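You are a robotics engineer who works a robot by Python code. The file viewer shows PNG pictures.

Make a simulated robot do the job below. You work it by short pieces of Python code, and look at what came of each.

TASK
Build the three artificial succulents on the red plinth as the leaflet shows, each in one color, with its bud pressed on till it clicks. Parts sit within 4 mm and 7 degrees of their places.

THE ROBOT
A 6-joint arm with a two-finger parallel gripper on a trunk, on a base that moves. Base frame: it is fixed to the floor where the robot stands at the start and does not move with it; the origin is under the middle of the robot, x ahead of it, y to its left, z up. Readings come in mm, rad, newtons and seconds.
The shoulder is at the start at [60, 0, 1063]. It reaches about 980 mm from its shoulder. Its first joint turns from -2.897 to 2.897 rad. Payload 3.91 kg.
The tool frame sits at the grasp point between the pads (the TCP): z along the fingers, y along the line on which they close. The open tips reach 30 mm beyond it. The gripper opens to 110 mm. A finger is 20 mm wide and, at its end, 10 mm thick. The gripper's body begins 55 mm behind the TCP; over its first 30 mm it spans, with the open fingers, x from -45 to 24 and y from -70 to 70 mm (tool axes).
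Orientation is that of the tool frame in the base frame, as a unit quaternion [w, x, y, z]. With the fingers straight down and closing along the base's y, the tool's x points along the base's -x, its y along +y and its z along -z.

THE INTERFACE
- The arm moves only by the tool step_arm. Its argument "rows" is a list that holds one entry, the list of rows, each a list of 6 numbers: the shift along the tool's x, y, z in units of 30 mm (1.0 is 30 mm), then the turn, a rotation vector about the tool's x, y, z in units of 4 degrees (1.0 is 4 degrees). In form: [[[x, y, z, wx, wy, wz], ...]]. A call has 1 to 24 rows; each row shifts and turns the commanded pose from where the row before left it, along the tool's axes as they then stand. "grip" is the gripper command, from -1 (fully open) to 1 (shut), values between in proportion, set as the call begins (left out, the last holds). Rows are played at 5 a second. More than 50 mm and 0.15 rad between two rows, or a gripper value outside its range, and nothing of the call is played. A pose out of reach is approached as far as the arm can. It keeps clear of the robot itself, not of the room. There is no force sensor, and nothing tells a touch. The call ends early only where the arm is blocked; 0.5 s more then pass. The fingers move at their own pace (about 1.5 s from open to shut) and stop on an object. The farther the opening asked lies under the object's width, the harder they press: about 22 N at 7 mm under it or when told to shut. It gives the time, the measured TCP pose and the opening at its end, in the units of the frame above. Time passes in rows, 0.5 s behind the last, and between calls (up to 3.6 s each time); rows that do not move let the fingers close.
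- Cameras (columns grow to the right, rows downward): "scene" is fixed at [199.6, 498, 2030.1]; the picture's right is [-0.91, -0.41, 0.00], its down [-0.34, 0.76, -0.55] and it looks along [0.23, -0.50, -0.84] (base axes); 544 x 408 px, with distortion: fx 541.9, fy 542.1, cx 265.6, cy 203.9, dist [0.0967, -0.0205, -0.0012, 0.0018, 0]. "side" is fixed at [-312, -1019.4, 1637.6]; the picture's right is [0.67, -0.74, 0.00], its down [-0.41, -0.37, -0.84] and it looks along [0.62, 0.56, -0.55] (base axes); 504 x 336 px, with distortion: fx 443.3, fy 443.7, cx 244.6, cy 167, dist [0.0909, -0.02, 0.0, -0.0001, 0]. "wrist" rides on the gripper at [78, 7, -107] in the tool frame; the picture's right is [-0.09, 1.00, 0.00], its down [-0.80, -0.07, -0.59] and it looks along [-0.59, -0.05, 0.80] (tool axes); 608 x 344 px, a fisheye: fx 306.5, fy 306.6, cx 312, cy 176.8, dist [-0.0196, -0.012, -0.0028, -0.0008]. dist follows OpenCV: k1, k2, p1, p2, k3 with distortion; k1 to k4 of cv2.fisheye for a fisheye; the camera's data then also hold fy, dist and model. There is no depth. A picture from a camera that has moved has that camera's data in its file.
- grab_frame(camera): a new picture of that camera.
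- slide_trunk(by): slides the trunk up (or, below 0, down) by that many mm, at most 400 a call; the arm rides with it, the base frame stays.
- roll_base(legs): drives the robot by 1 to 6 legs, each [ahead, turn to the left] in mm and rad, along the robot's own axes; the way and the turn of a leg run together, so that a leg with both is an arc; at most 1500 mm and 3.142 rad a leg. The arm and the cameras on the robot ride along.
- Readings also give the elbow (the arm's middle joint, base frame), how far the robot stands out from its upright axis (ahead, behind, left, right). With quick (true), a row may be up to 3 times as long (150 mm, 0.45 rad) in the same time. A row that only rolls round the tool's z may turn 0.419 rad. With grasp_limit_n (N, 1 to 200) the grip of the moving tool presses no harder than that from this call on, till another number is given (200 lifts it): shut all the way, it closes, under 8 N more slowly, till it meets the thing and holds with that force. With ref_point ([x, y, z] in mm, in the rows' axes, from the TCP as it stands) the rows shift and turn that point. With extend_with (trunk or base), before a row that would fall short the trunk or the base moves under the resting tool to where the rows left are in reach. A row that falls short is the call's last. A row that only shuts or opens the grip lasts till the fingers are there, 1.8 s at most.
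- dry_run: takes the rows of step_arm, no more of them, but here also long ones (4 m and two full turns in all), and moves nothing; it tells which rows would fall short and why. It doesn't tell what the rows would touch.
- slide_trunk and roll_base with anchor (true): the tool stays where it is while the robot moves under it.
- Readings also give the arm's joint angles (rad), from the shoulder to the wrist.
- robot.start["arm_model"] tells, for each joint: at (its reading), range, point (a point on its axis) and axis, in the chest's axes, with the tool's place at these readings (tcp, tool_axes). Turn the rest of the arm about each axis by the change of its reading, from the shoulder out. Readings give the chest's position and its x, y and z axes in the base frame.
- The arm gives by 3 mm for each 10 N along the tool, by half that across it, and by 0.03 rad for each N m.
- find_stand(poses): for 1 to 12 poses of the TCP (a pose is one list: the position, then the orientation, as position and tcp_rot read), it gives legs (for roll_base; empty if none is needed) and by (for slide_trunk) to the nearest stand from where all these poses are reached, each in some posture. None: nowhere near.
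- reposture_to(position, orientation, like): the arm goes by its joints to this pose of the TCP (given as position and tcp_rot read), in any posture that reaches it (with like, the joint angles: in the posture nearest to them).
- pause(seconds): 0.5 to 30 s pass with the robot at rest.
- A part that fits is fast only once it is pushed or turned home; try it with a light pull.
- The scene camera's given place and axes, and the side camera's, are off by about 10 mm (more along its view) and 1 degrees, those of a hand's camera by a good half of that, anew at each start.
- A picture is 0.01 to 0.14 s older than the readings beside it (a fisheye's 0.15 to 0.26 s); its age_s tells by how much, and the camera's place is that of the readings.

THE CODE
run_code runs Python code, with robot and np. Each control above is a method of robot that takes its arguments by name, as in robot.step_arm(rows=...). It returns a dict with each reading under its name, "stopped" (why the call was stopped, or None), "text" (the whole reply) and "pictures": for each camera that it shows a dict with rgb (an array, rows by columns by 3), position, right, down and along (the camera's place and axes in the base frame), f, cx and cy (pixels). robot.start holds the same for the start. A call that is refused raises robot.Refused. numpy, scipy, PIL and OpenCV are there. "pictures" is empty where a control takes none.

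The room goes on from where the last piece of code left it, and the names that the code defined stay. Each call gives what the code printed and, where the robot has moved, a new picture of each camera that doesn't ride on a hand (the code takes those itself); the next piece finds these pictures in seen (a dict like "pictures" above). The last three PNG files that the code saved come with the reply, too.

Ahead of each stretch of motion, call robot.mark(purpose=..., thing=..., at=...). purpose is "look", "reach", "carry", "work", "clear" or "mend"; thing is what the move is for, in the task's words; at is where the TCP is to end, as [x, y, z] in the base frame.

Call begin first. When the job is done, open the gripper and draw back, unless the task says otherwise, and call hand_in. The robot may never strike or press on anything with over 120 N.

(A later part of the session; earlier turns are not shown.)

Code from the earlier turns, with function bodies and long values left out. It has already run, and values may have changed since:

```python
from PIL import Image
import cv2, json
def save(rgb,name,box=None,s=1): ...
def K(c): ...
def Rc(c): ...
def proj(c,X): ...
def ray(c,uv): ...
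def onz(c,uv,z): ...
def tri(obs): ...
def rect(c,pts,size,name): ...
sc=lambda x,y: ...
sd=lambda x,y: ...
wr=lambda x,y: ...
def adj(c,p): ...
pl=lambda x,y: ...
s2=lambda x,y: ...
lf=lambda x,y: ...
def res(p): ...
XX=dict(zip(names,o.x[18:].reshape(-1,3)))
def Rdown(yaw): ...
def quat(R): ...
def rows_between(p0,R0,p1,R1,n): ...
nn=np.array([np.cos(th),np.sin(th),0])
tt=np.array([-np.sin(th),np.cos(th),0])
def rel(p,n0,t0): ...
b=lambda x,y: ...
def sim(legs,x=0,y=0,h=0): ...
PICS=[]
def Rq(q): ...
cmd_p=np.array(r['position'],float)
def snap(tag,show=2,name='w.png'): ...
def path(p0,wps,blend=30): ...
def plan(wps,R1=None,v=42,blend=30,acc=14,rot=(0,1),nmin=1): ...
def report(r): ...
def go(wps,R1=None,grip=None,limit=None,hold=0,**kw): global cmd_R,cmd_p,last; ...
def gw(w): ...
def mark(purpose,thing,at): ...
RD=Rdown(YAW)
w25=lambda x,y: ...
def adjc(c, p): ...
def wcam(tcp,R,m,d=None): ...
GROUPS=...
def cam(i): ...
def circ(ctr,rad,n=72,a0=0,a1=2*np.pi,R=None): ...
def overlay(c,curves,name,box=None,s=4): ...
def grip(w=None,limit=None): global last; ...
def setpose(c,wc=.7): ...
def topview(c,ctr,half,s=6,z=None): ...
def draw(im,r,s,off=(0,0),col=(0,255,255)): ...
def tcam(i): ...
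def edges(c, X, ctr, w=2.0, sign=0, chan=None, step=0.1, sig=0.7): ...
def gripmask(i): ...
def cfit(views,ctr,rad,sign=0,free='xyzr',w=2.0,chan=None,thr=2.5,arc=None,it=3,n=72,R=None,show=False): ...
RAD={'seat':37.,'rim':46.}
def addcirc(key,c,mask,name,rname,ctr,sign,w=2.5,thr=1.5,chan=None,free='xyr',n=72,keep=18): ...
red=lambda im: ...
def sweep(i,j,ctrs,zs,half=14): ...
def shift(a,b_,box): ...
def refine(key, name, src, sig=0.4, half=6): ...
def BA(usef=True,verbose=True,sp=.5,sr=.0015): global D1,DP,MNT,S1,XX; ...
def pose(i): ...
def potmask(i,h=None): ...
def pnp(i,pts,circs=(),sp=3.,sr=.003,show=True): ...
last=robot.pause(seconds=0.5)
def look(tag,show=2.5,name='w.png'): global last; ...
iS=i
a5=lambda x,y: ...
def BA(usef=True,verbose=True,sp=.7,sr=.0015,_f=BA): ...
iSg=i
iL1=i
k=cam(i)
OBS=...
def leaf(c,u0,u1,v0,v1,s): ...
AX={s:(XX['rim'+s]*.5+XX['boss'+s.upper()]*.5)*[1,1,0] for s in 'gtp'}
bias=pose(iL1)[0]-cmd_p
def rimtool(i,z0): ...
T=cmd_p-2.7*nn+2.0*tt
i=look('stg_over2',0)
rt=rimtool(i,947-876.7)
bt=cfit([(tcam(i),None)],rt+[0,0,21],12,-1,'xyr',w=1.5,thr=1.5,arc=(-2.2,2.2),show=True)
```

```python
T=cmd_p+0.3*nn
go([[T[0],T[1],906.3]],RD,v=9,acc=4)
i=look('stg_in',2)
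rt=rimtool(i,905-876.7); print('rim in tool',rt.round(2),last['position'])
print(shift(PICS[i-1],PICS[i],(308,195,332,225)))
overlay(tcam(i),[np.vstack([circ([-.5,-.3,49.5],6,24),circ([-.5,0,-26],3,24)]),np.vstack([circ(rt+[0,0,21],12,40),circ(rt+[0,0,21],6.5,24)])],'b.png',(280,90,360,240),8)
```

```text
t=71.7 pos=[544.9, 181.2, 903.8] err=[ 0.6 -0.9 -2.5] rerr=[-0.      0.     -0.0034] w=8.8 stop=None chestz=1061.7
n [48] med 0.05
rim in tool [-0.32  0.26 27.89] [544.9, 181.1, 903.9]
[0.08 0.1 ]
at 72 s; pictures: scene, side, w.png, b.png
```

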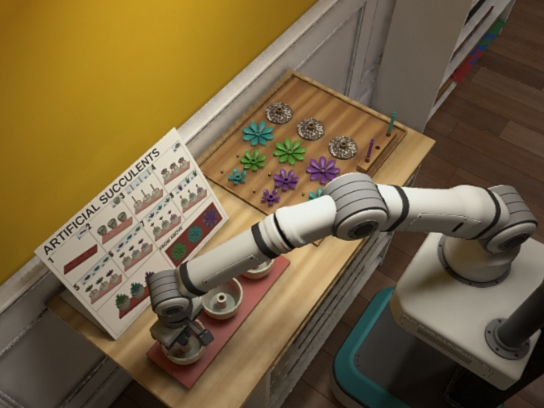

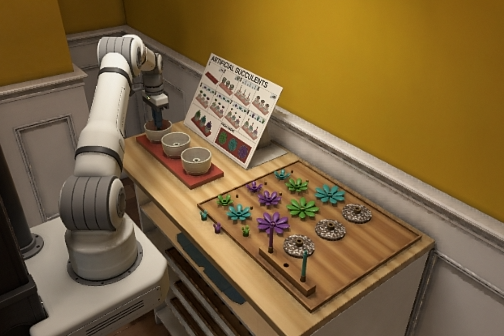

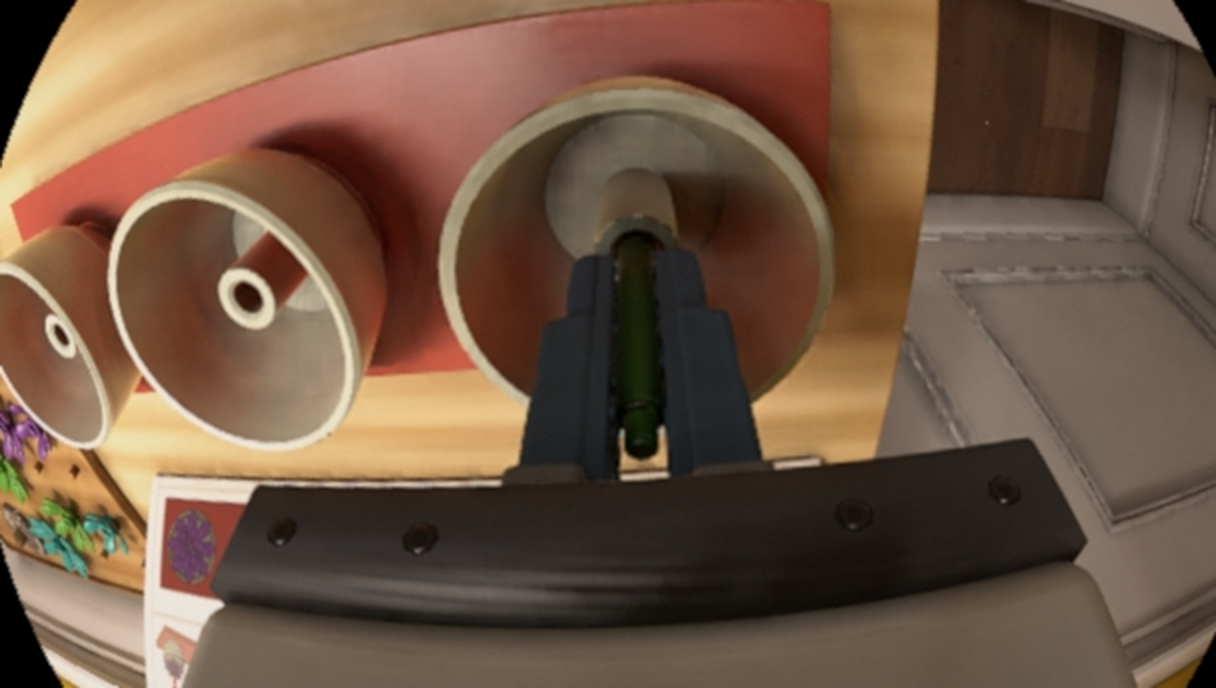

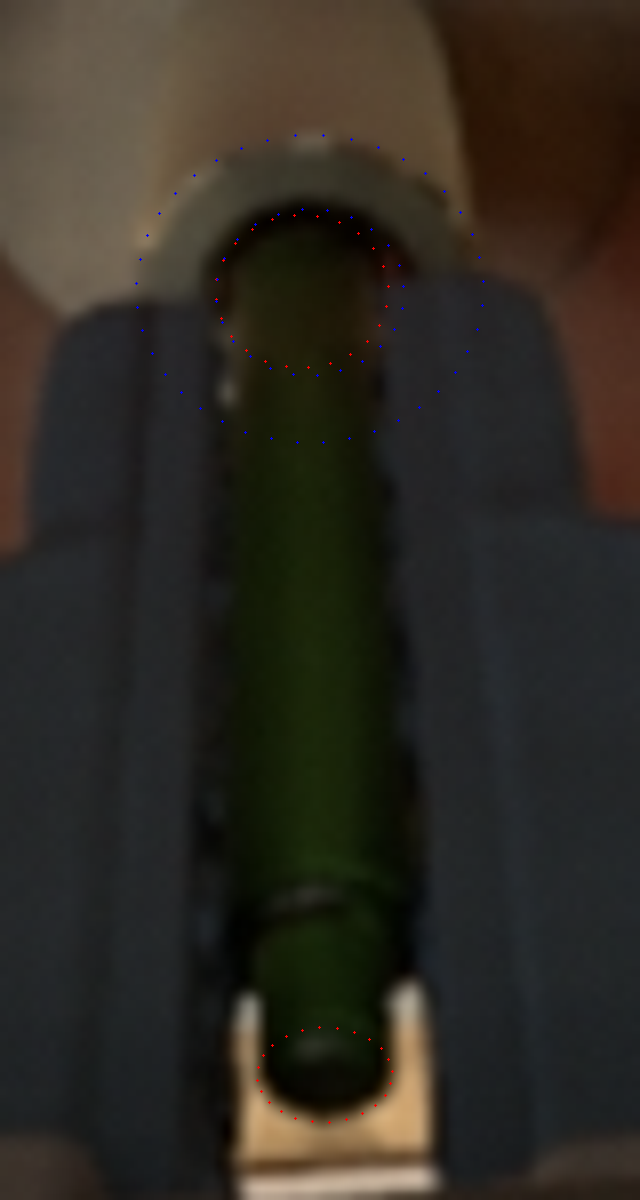

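```python
p=cmd_p.copy()
mark('clear','green stem',[p[0],p[1],975])
grip(28)
c=snap('stg_rel',0); setpose(c,.5); j=len(PICS)-1
def trk(i,j,u,half=7):
    g=lambda i:cv2.cvtColor(PICS[i]['rgb'].astype(np.uint8),cv2.COLOR_RGB2GRAY)
    p1,st,er=cv2.calcOpticalFlowPyrLK(g(i),g(j),np.float32([[u]]),None,winSize=(2*half+1,2*half+1),maxLevel=2); return (p1[0,0]-np.array(u)).round(2)
overlay(tcam(j),[np.vstack([circ([-.5,-.3,49.5],6,24),circ([-.5,0,-26],3,24)])],'b.png',(280,90,360,240),8)
Q=XX['stt']*.7+XX['sbt']*.3
mark('reach','teal stem',[Q[0],Q[1],895])
go([[p[0],p[1],1000],[Q[0],Q[1],1000],[Q[0],Q[1],965]],RD,v=49,acc=18,blend=[35,35])
i=look('stt_hover',0)
k=cam(i);x,y,z=XX['stt'];xb,yb,_=XX['sbt']
overlay(k,[np.vstack([circ([x,y,z],3.,16),circ([x,y,z-9],4.5,24),circ([xb,yb,844.5],6,24),circ([xb,yb,824],7,24)])],'a.png',(280,55,360,145),10)
```

```text
t=72.9 pos=[545.0, 181.2, 903.5] err=[ 0.7 -0.9 -2.8] rerr=[-0.      0.     -0.0034] w=27.9 stop=None chestz=1061.7
t=77.9 pos=[335.7, -627.4, 964.3] err=[ 1.1 -0.5 -0.7] rerr=[ 0.004  -0.0004  0.0008] w=27.9 stop=None chestz=1061.7
at 78 s; pictures: scene, side, b.png, a.png
```

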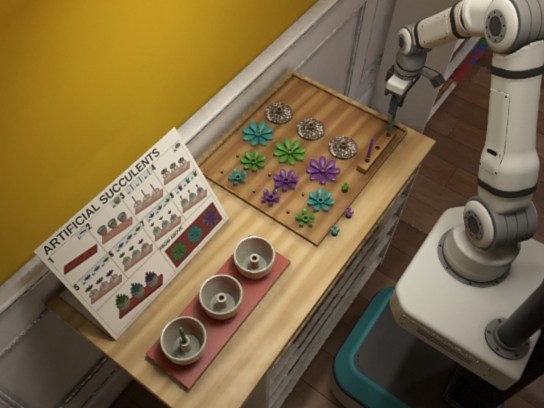

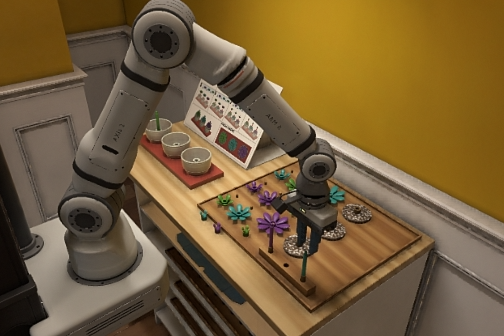

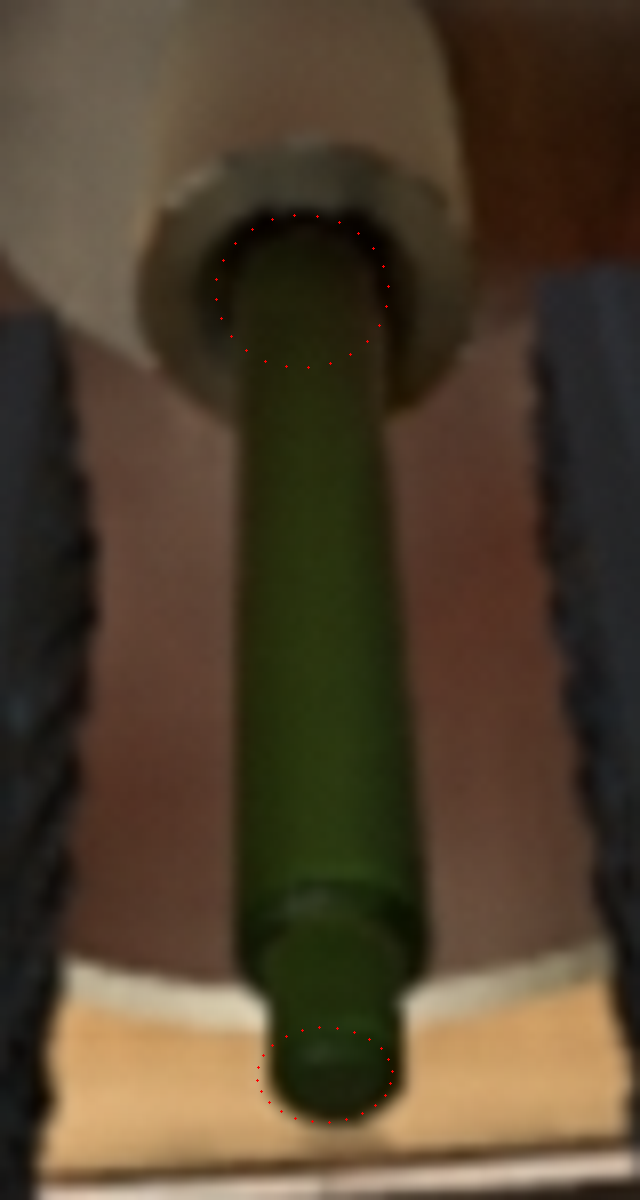

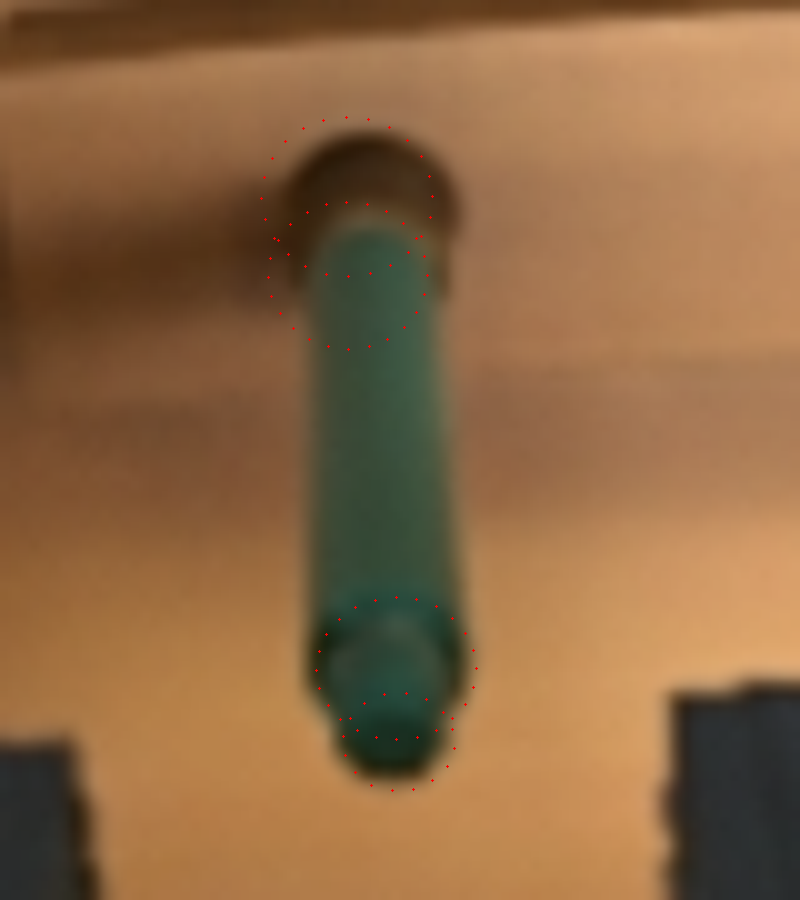

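```python
a10=lambda x,y:(280+x/10-.5,55+y/10-.5)
h1=onz(k,a10(372,209),824)[0];h2=onz(k,a10(389,735),920.3)[0];print(h1.round(2),h2.round(2),PICS[i]['tcp'].round(2))
T=cmd_p+((h1+h2)/2-PICS[i]['tcp'])-0.4*nn
go([[T[0],T[1],935],[T[0],T[1],895]],RD,v=20,acc=10,blend=15)
grip()
i=look('stt_grip',0); iSt=i
assert 7.5<last['width']<10
im1=overlay(tcam(i),[np.vstack([circ([0,0,-26],3.,16),circ([0,0,-17],4.5,24),circ([0,0,50],6,24),circ([0,0,70],7,24)])],None,(285,80,355,240),7)
mark('carry','teal stem',[AX['t'][0],AX['t'][1],906])
p=cmd_p.copy(); T=AX['t']
go([[p[0],p[1],1040],[T[0],T[1],1040],[T[0],T[1],952]],RD,v=49,acc=15,blend=[55,45])
i=look('stt_over',2)
rt=rimtool(i,951-876.7); print('rim in tool',rt.round(2),last['position'])
bt=cfit([(tcam(i),None)],rt+[0,0,21],12,-1,'xyr',w=1.5,thr=1.5,arc=(-2.2,2.2),show=True); print('boss',bt.round(2))
im2=overlay(tcam(i),[np.vstack([circ([0,0,-26],3.,16),circ([0,0,-17],4.5,24),circ([0,0,50],6,24),circ([0,0,87.7],6,24)])],None,(285,80,355,240),7)
Image.fromarray(np.hstack([im1,im2])).save('a.png')
overlay(tcam(i),[np.vstack([circ([0,0,87.7],6,24)]),np.vstack([circ(rt+[0,0,21],12,40),circ(rt+[0,0,21],6.5,24)])],'b.png',(285,65,350,135),14)
```

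```text
[ 335.07 -626.78  824.  ] [ 334.49 -626.59  920.3 ] [ 335.25 -627.15  964.7 ]
t=79.7 pos=[334.9, -627.5, 893.5] err=[ 1.2 -1.1 -1.5] rerr=[-0.      0.     -0.0012] w=27.9 stop=None chestz=1061.7
t=80.5 pos=[335.0, -627.6, 893.3] err=[ 1.3 -1.2 -1.7] rerr=[-0.      0.     -0.0012] w=8.8 stop=None chestz=1061.7
t=85.9 pos=[521.5, 54.4, 950.4] err=[ 0.3  0.5 -1.6] rerr=[-0.      0.     -0.0012] w=8.6 stop=None chestz=1061.7
n [49] med 0.07
rim in tool [-0.31 -0.76 73.82] [521.8, 54.5, 950.5]
n [40] med 0.23
boss [-0.9  -1.76 94.82 12.26]
at 86 s; pictures: scene, side, w.png, a.png, b.png
```

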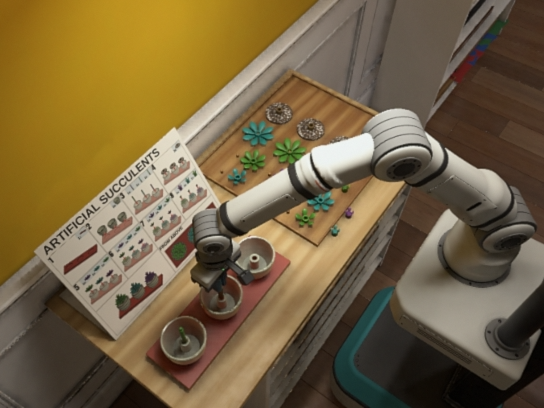

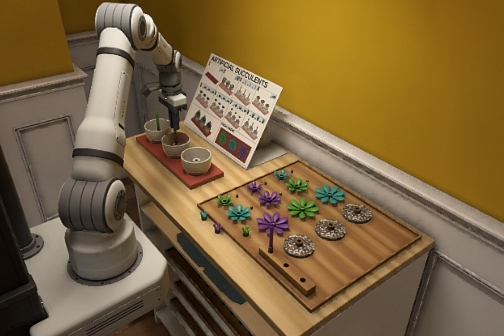

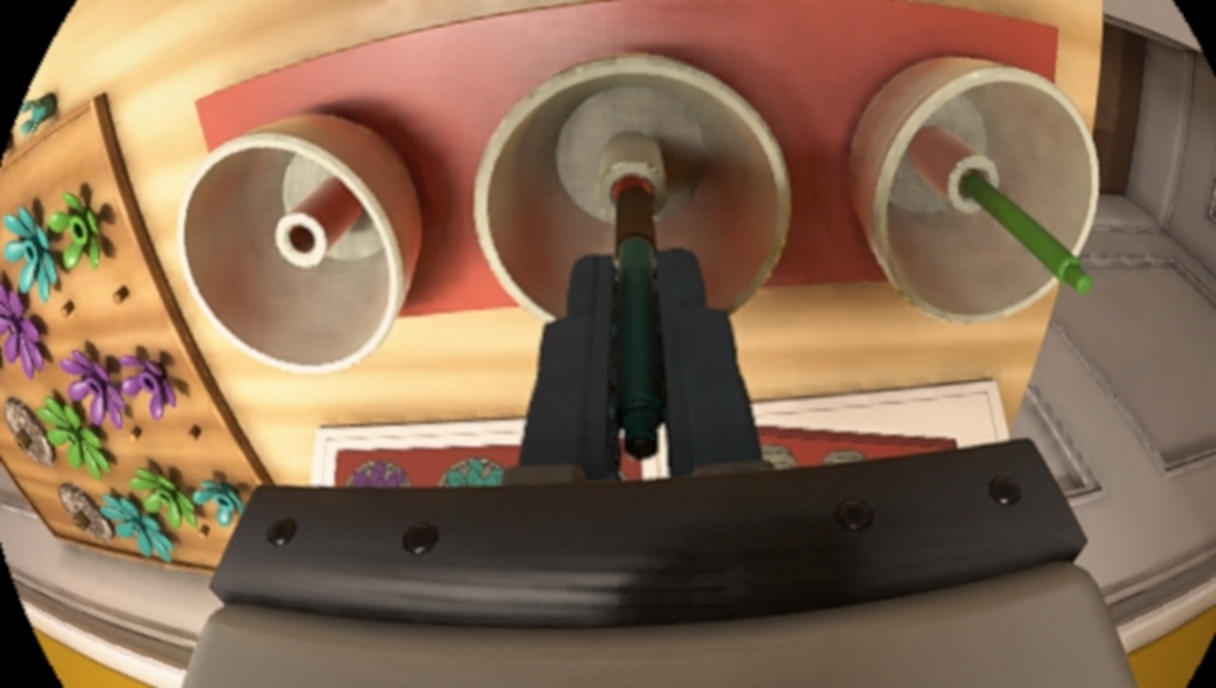

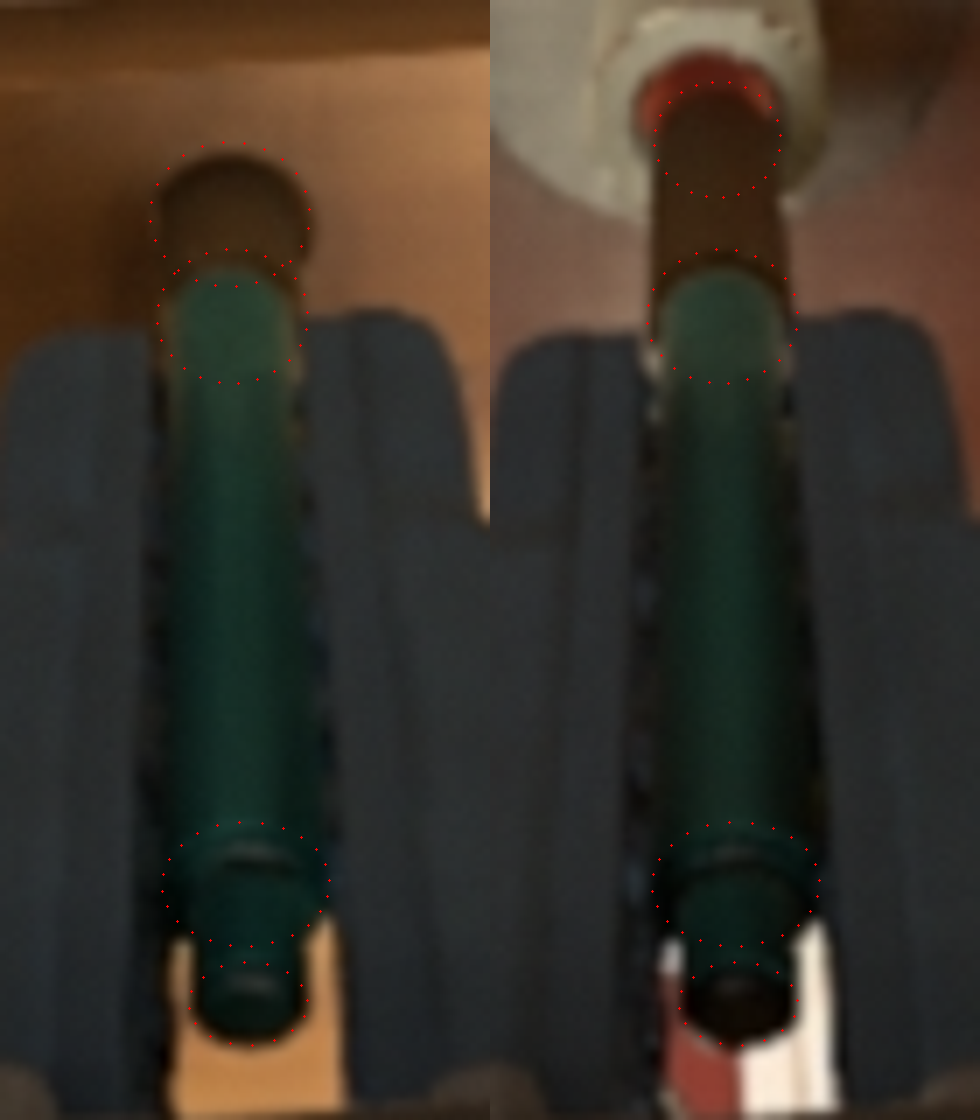

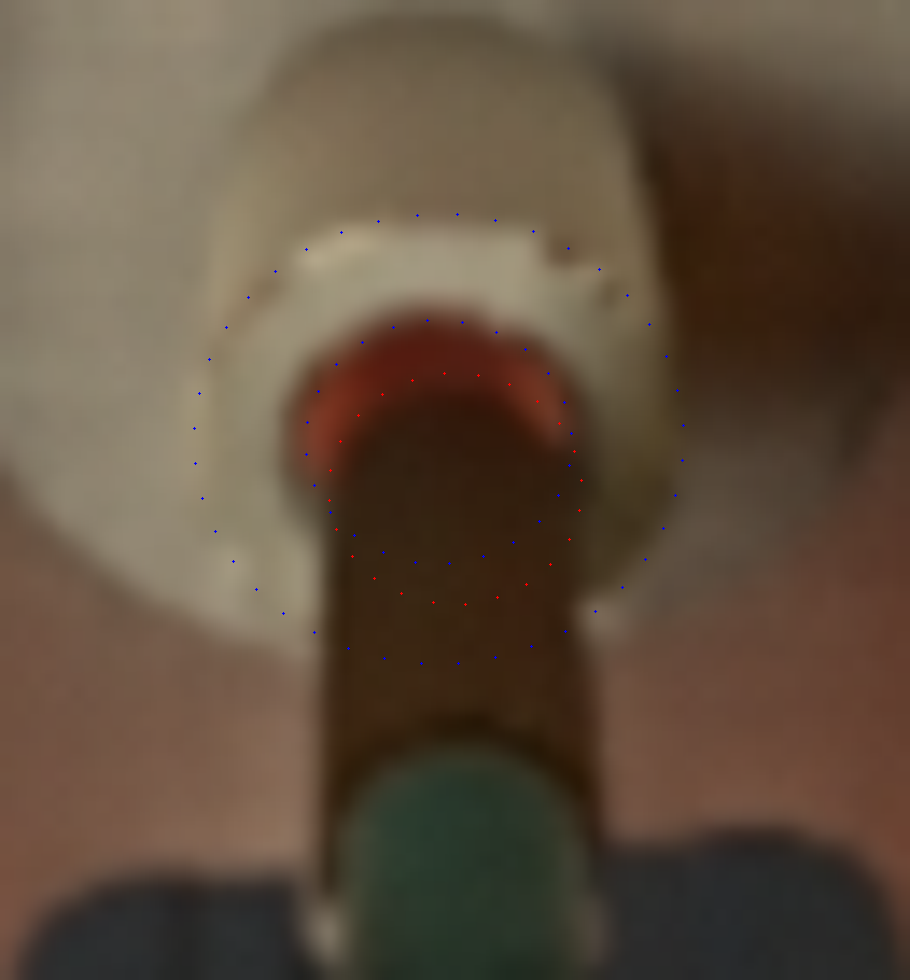

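```python
T=cmd_p-0.3*nn-0.6*tt
go([[T[0],T[1],947],[T[0],T[1],905.6]],RD,v=9,acc=4,blend=3)
i=look('stt_in',0)
rt=rimtool(i,905-876.7); print('rim in tool',rt.round(2),last['position'])
print(shift(PICS[i-1],PICS[i],(308,195,332,225)))
overlay(tcam(i),[np.vstack([circ([-.5,-.3,49.5],6,24),circ([-.5,0,-26],3,24)]),np.vstack([circ(rt+[0,0,21],12,40),circ(rt+[0,0,21],6.5,24)])],'b.png',(280,90,360,240),6)
```

```text
t=88.2 pos=[519.9, 52.8, 904.3] err=[-0.9 -0.5 -1.3] rerr=[ 0.0038 -0.0024  0.0008] w=8.6 stop=None chestz=1061.7
n [50] med 0.05
rim in tool [-0.08  0.39 27.86] [520.1, 52.9, 904.3]
[0.27 1.61]
at 89 s; pictures: scene, side, b.png
```

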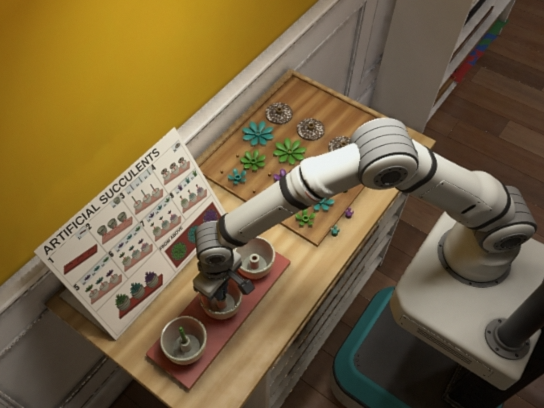

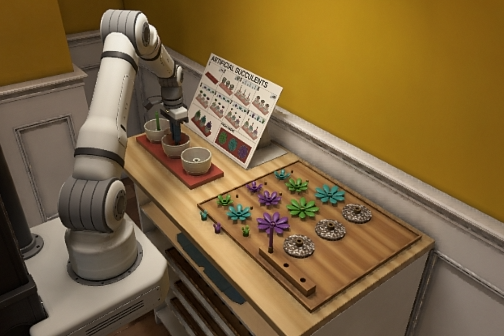

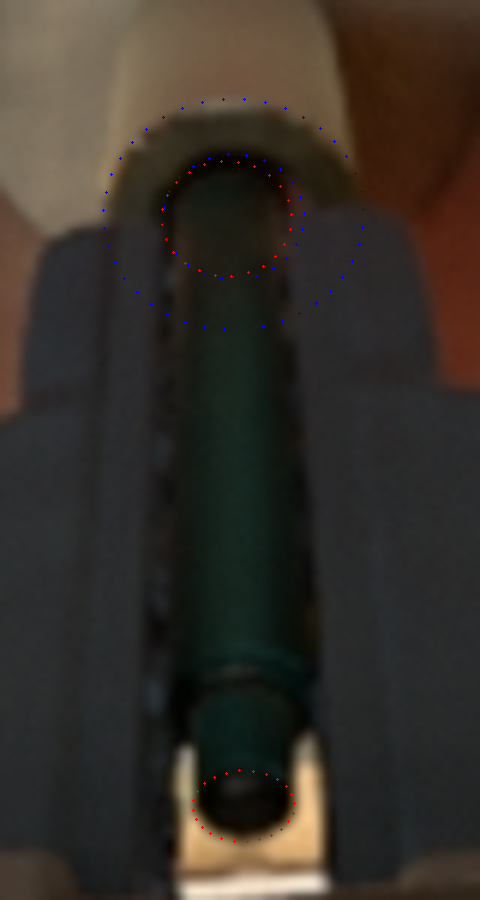

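```python
p=cmd_p.copy()
mark('clear','teal stem',[p[0],p[1],975])
grip(28)
c=snap('stt_rel',0); setpose(c,.5); j=len(PICS)-1
overlay(tcam(j),[np.vstack([circ([-.5,-.3,49.5],6,24),circ([-.5,0,-26],3,24)])],'b.png',(280,90,360,240),6)
Q=XX['stp'].copy()
mark('reach','purple stem',[Q[0],Q[1],895])
go([[p[0],p[1],995],[Q[0],Q[1],995],[Q[0],Q[1],965]],RD,v=49,acc=16,blend=[35,30])
i=look('stp_hover',0)
k=cam(i);x,y,z=XX['stp']
overlay(k,[np.vstack([circ([x,y,z],3.,16),circ([x,y,z-9],4.5,24),circ([x,y,844.5],6,24),circ([x,y,824],7,24)])],'a.png',(280,55,360,145),10)
```

```text
t=89.5 pos=[520.2, 52.9, 903.9] err=[-0.6 -0.4 -1.7] rerr=[ 0.004  -0.0004  0.0008] w=27.6 stop=None chestz=1061.7
t=93.4 pos=[358.1, -509.7, 965.2] err=[ 0.8 -0.9  0.2] rerr=[ 0.004  -0.0004  0.0008] w=27.6 stop=None chestz=1061.7
at 94 s; pictures: scene, side, b.png, a.png
```

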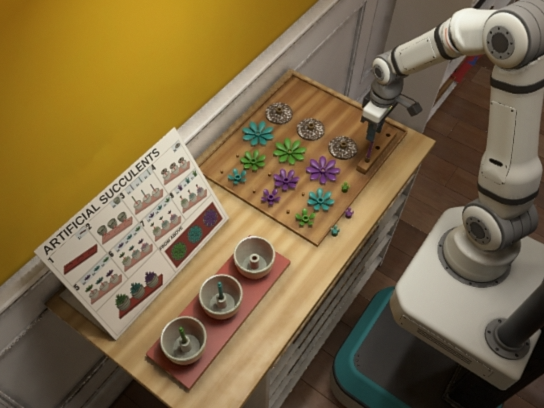

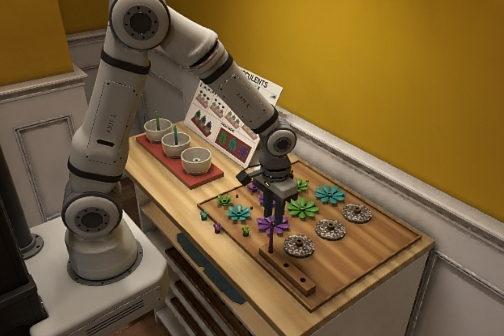

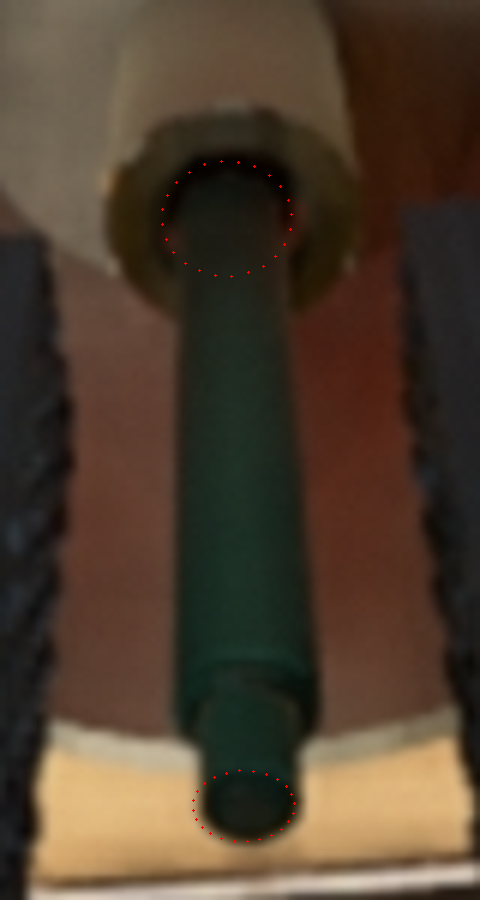

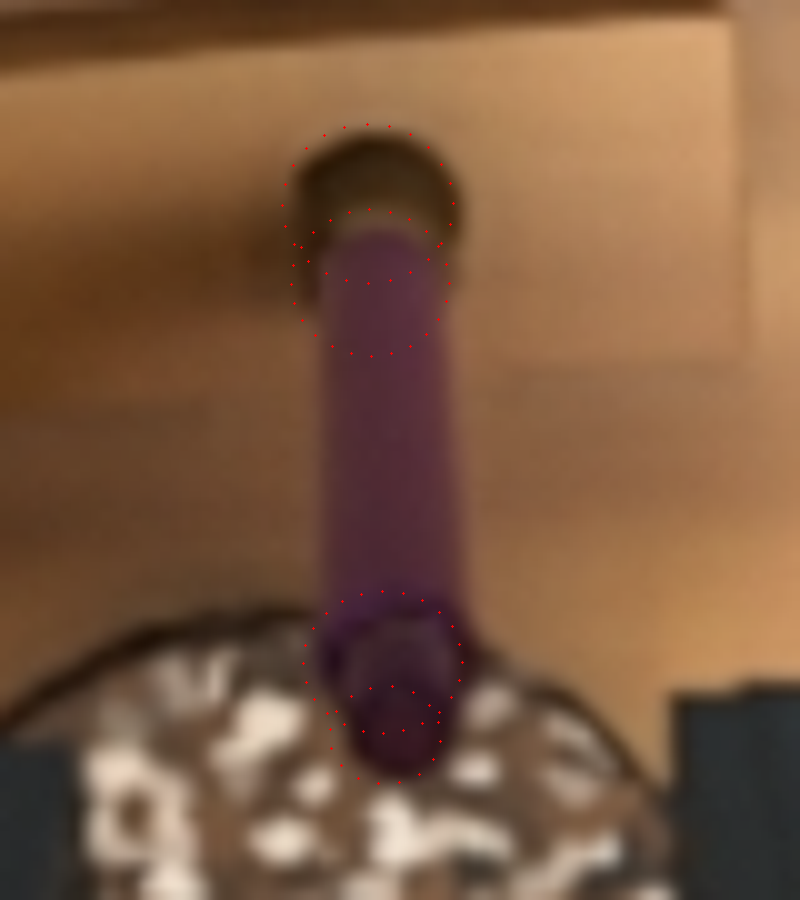

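```python
h1=onz(k,a10(377,210),824)[0];h2=onz(k,a10(399,735),920.3)[0];print(h1.round(2),h2.round(2),PICS[i]['tcp'].round(2))
T=cmd_p+((h1+h2)/2-PICS[i]['tcp'])-0.4*nn
go([[T[0],T[1],935],[T[0],T[1],895]],RD,v=20,acc=10,blend=15)
grip()
c=snap('stp_grip',0); setpose(c,.5); i=len(PICS)-1
assert 7.5<last['width']<10
im1=overlay(tcam(i),[np.vstack([circ([0,0,-26],3.,16),circ([0,0,-17],4.5,24),circ([0,0,50],6,24),circ([0,0,70],7,24)])],None,(285,80,355,240),7)
mark('carry','purple stem',[AX['p'][0],AX['p'][1],906])
p=cmd_p.copy(); T=AX['p']-np.array([.5,.5,0])
go([[p[0],p[1],1005],[T[0],T[1],1005],[T[0],T[1],952]],RD,v=46,acc=14,blend=[55,30])
i=look('stp_over',2)
rt=rimtool(i,951-876.7); print('rim in tool',rt.round(2),last['position'])
im2=overlay(tcam(i),[np.vstack([circ([0,0,-26],3.,16),circ([0,0,-17],4.5,24),circ([0,0,50],6,24),circ([0,0,87.7],6,24)])],None,(285,80,355,240),7)
Image.fromarray(np.hstack([im1,im2])).save('a.png')
overlay(tcam(i),[np.vstack([circ([0,0,87.7],6,24)]),np.vstack([circ(rt+[0,0,21],12,40),circ(rt+[0,0,21],6.5,24)])],'b.png',(285,65,350,135),14)
```

```text
[ 358.01 -508.17  824.  ] [ 357.47 -508.05  920.3 ] [ 357.79 -509.14  965.25]
t=95.2 pos=[358.4, -507.1, 894.3] err=[ 1.6  0.6 -0.7] rerr=[ 0.004  -0.0004  0.0008] w=27.6 stop=None chestz=1061.7
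t=96.0 pos=[358.5, -507.0, 894.1] err=[ 1.7  0.7 -0.9] rerr=[ 0.004  -0.0004  0.0008] w=8.9 stop=None chestz=1061.7
t=99.7 pos=[496.0, -74.7, 951.2] err=[-1.9  0.1 -0.8] rerr=[ 0.004  -0.0004  0.0008] w=8.9 stop=None chestz=1061.7
n [49] med 0.07
rim in tool [-0.27 -0.15 74.14] [496.1, -74.7, 951.3]
at 100 s; pictures: scene, side, w.png, a.png, b.png
```

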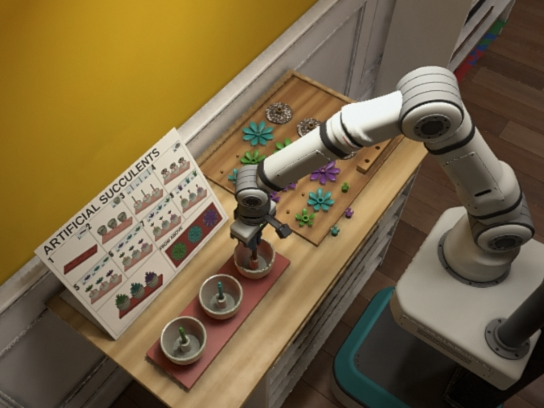

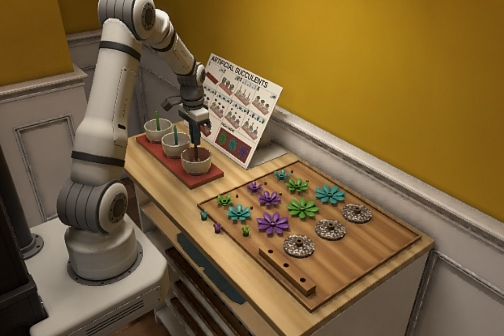

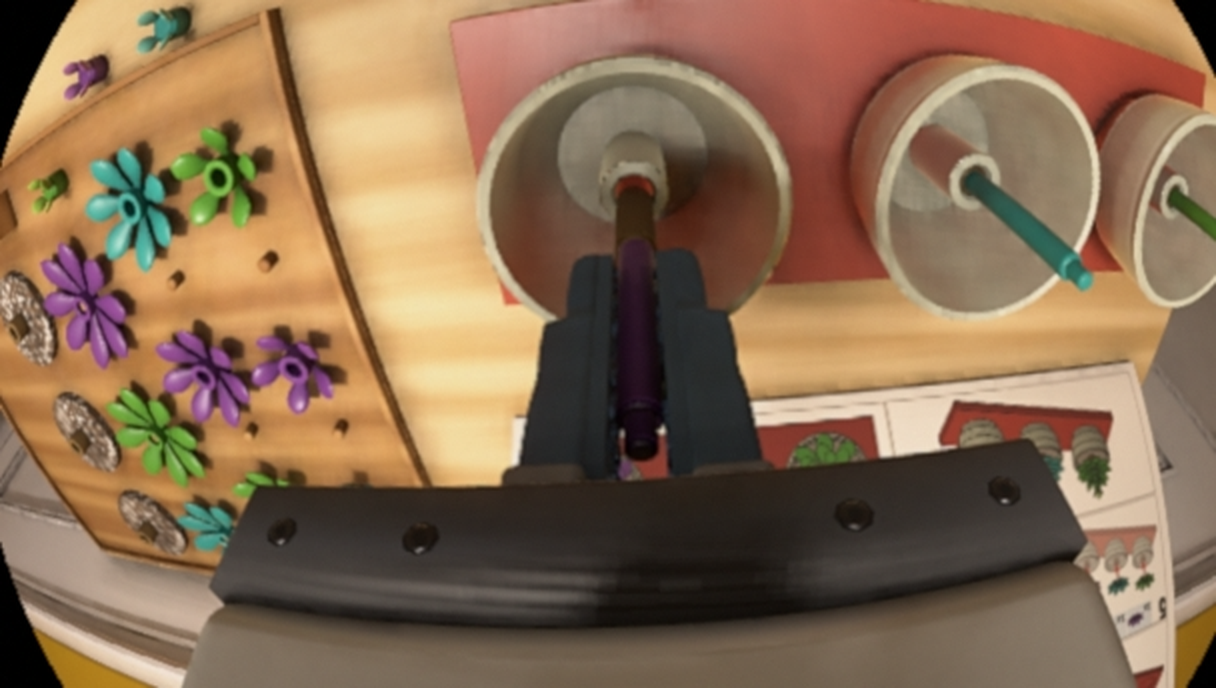

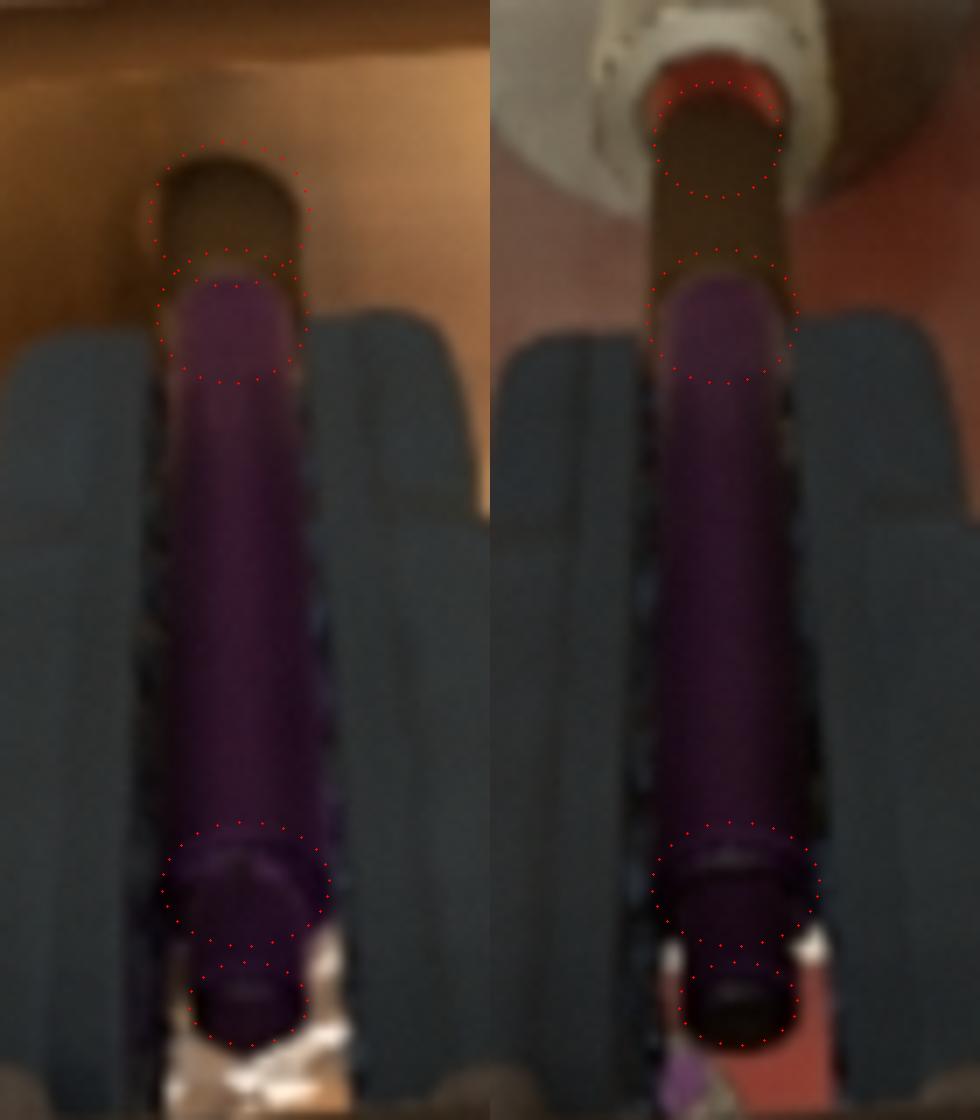

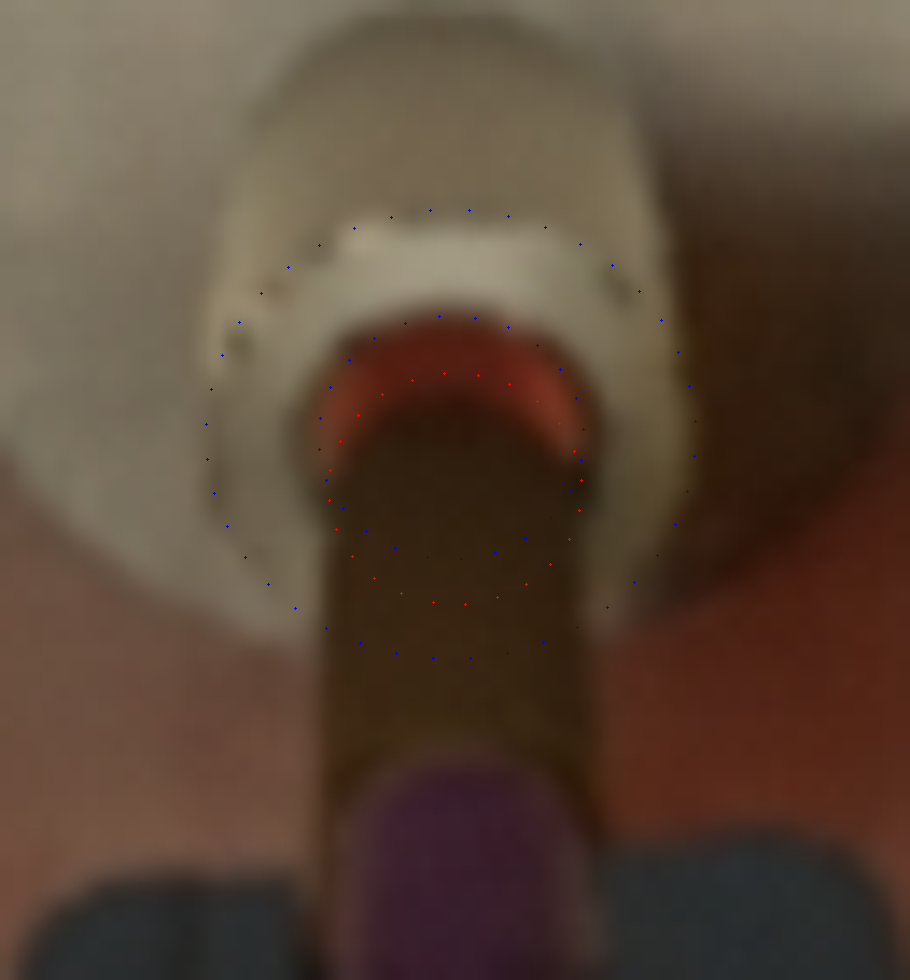

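```python
T=cmd_p-0.5*nn
go([[T[0],T[1],947],[T[0],T[1],903.0]],RD,v=9,acc=4,blend=3)
i=look('stp_in',0)
rt=rimtool(i,905-876.7); print('rim in tool',rt.round(2),last['position'])
overlay(tcam(i),[np.vstack([circ([-.5,-.3,49.5],6,24),circ([-.5,0,-26],3,24)]),np.vstack([circ(rt+[0,0,21],12,40),circ(rt+[0,0,21],6.5,24)])],'b.png',(280,90,360,240),6)
```

```text
t=101.9 pos=[496.4, -75.0, 903.8] err=[-1.  -0.3  0.8] rerr=[ 0.0018 -0.0022  0.0008] w=8.9 stop=None chestz=1062.0
n [47] med 0.04
rim in tool [-0.28  0.14 27.3 ] [496.4, -74.8, 903.8]
at 102 s; pictures: scene, side, b.png
```

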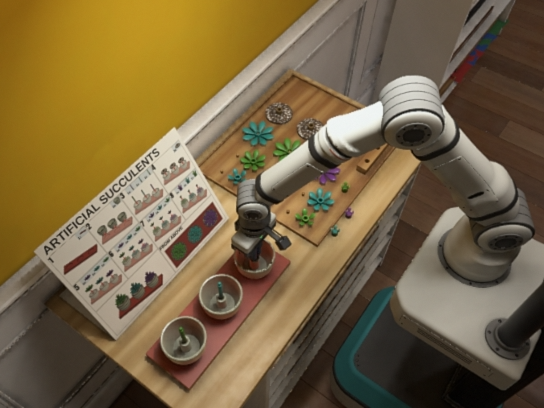

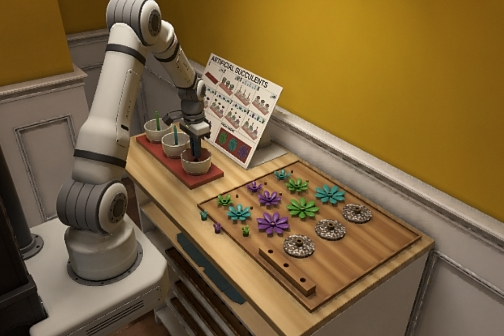

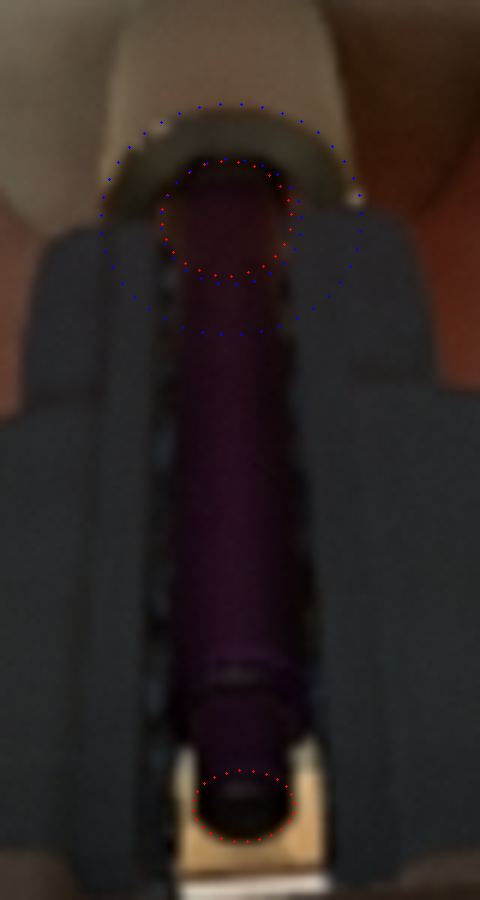

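```python
p=cmd_p.copy()
mark('clear','purple stem',[p[0],p[1],975])
grip(32)
c=snap('stp_rel',0); setpose(c,.5); j=len(PICS)-1
overlay(tcam(j),[np.vstack([circ([-.5,-.3,49.5],6,24),circ([-.5,0,-26],3,24)])],'b.png',(280,90,360,240),6)
Q=XX['dC'].copy()
mark('reach','gravel disc',[Q[0],Q[1],843])
go([[p[0],p[1],990],[Q[0],Q[1],975],[Q[0],Q[1],875]],RD,v=49,acc=15,blend=[30,90])
i=look('dC_hover',2.5); idC=i
k=cam(i);x,y,z=XX['dC']
overlay(k,[np.vstack([circ([x,y,z],9.5,32),circ([x,y,z],5.5,24),circ([x,y,810.5],43,72),circ([x,y,802],43,72),circ([x,y,810.5],9.5,32)])],'a.png',(220,30,420,200),6)
```

```text
t=103.3 pos=[497.4, -74.1, 901.4] err=[ 0.   0.6 -1.6] rerr=[-0.0002 -0.002  -0.0012] w=31.3 stop=None chestz=1061.9
t=107.1 pos=[441.5, -540.8, 872.3] err=[ 1.4 -1.3 -2.7] rerr=[-0.0002 -0.002  -0.0012] w=31.3 stop=None chestz=1061.9
at 108 s; pictures: scene, side, b.png, w.png, a.png
```

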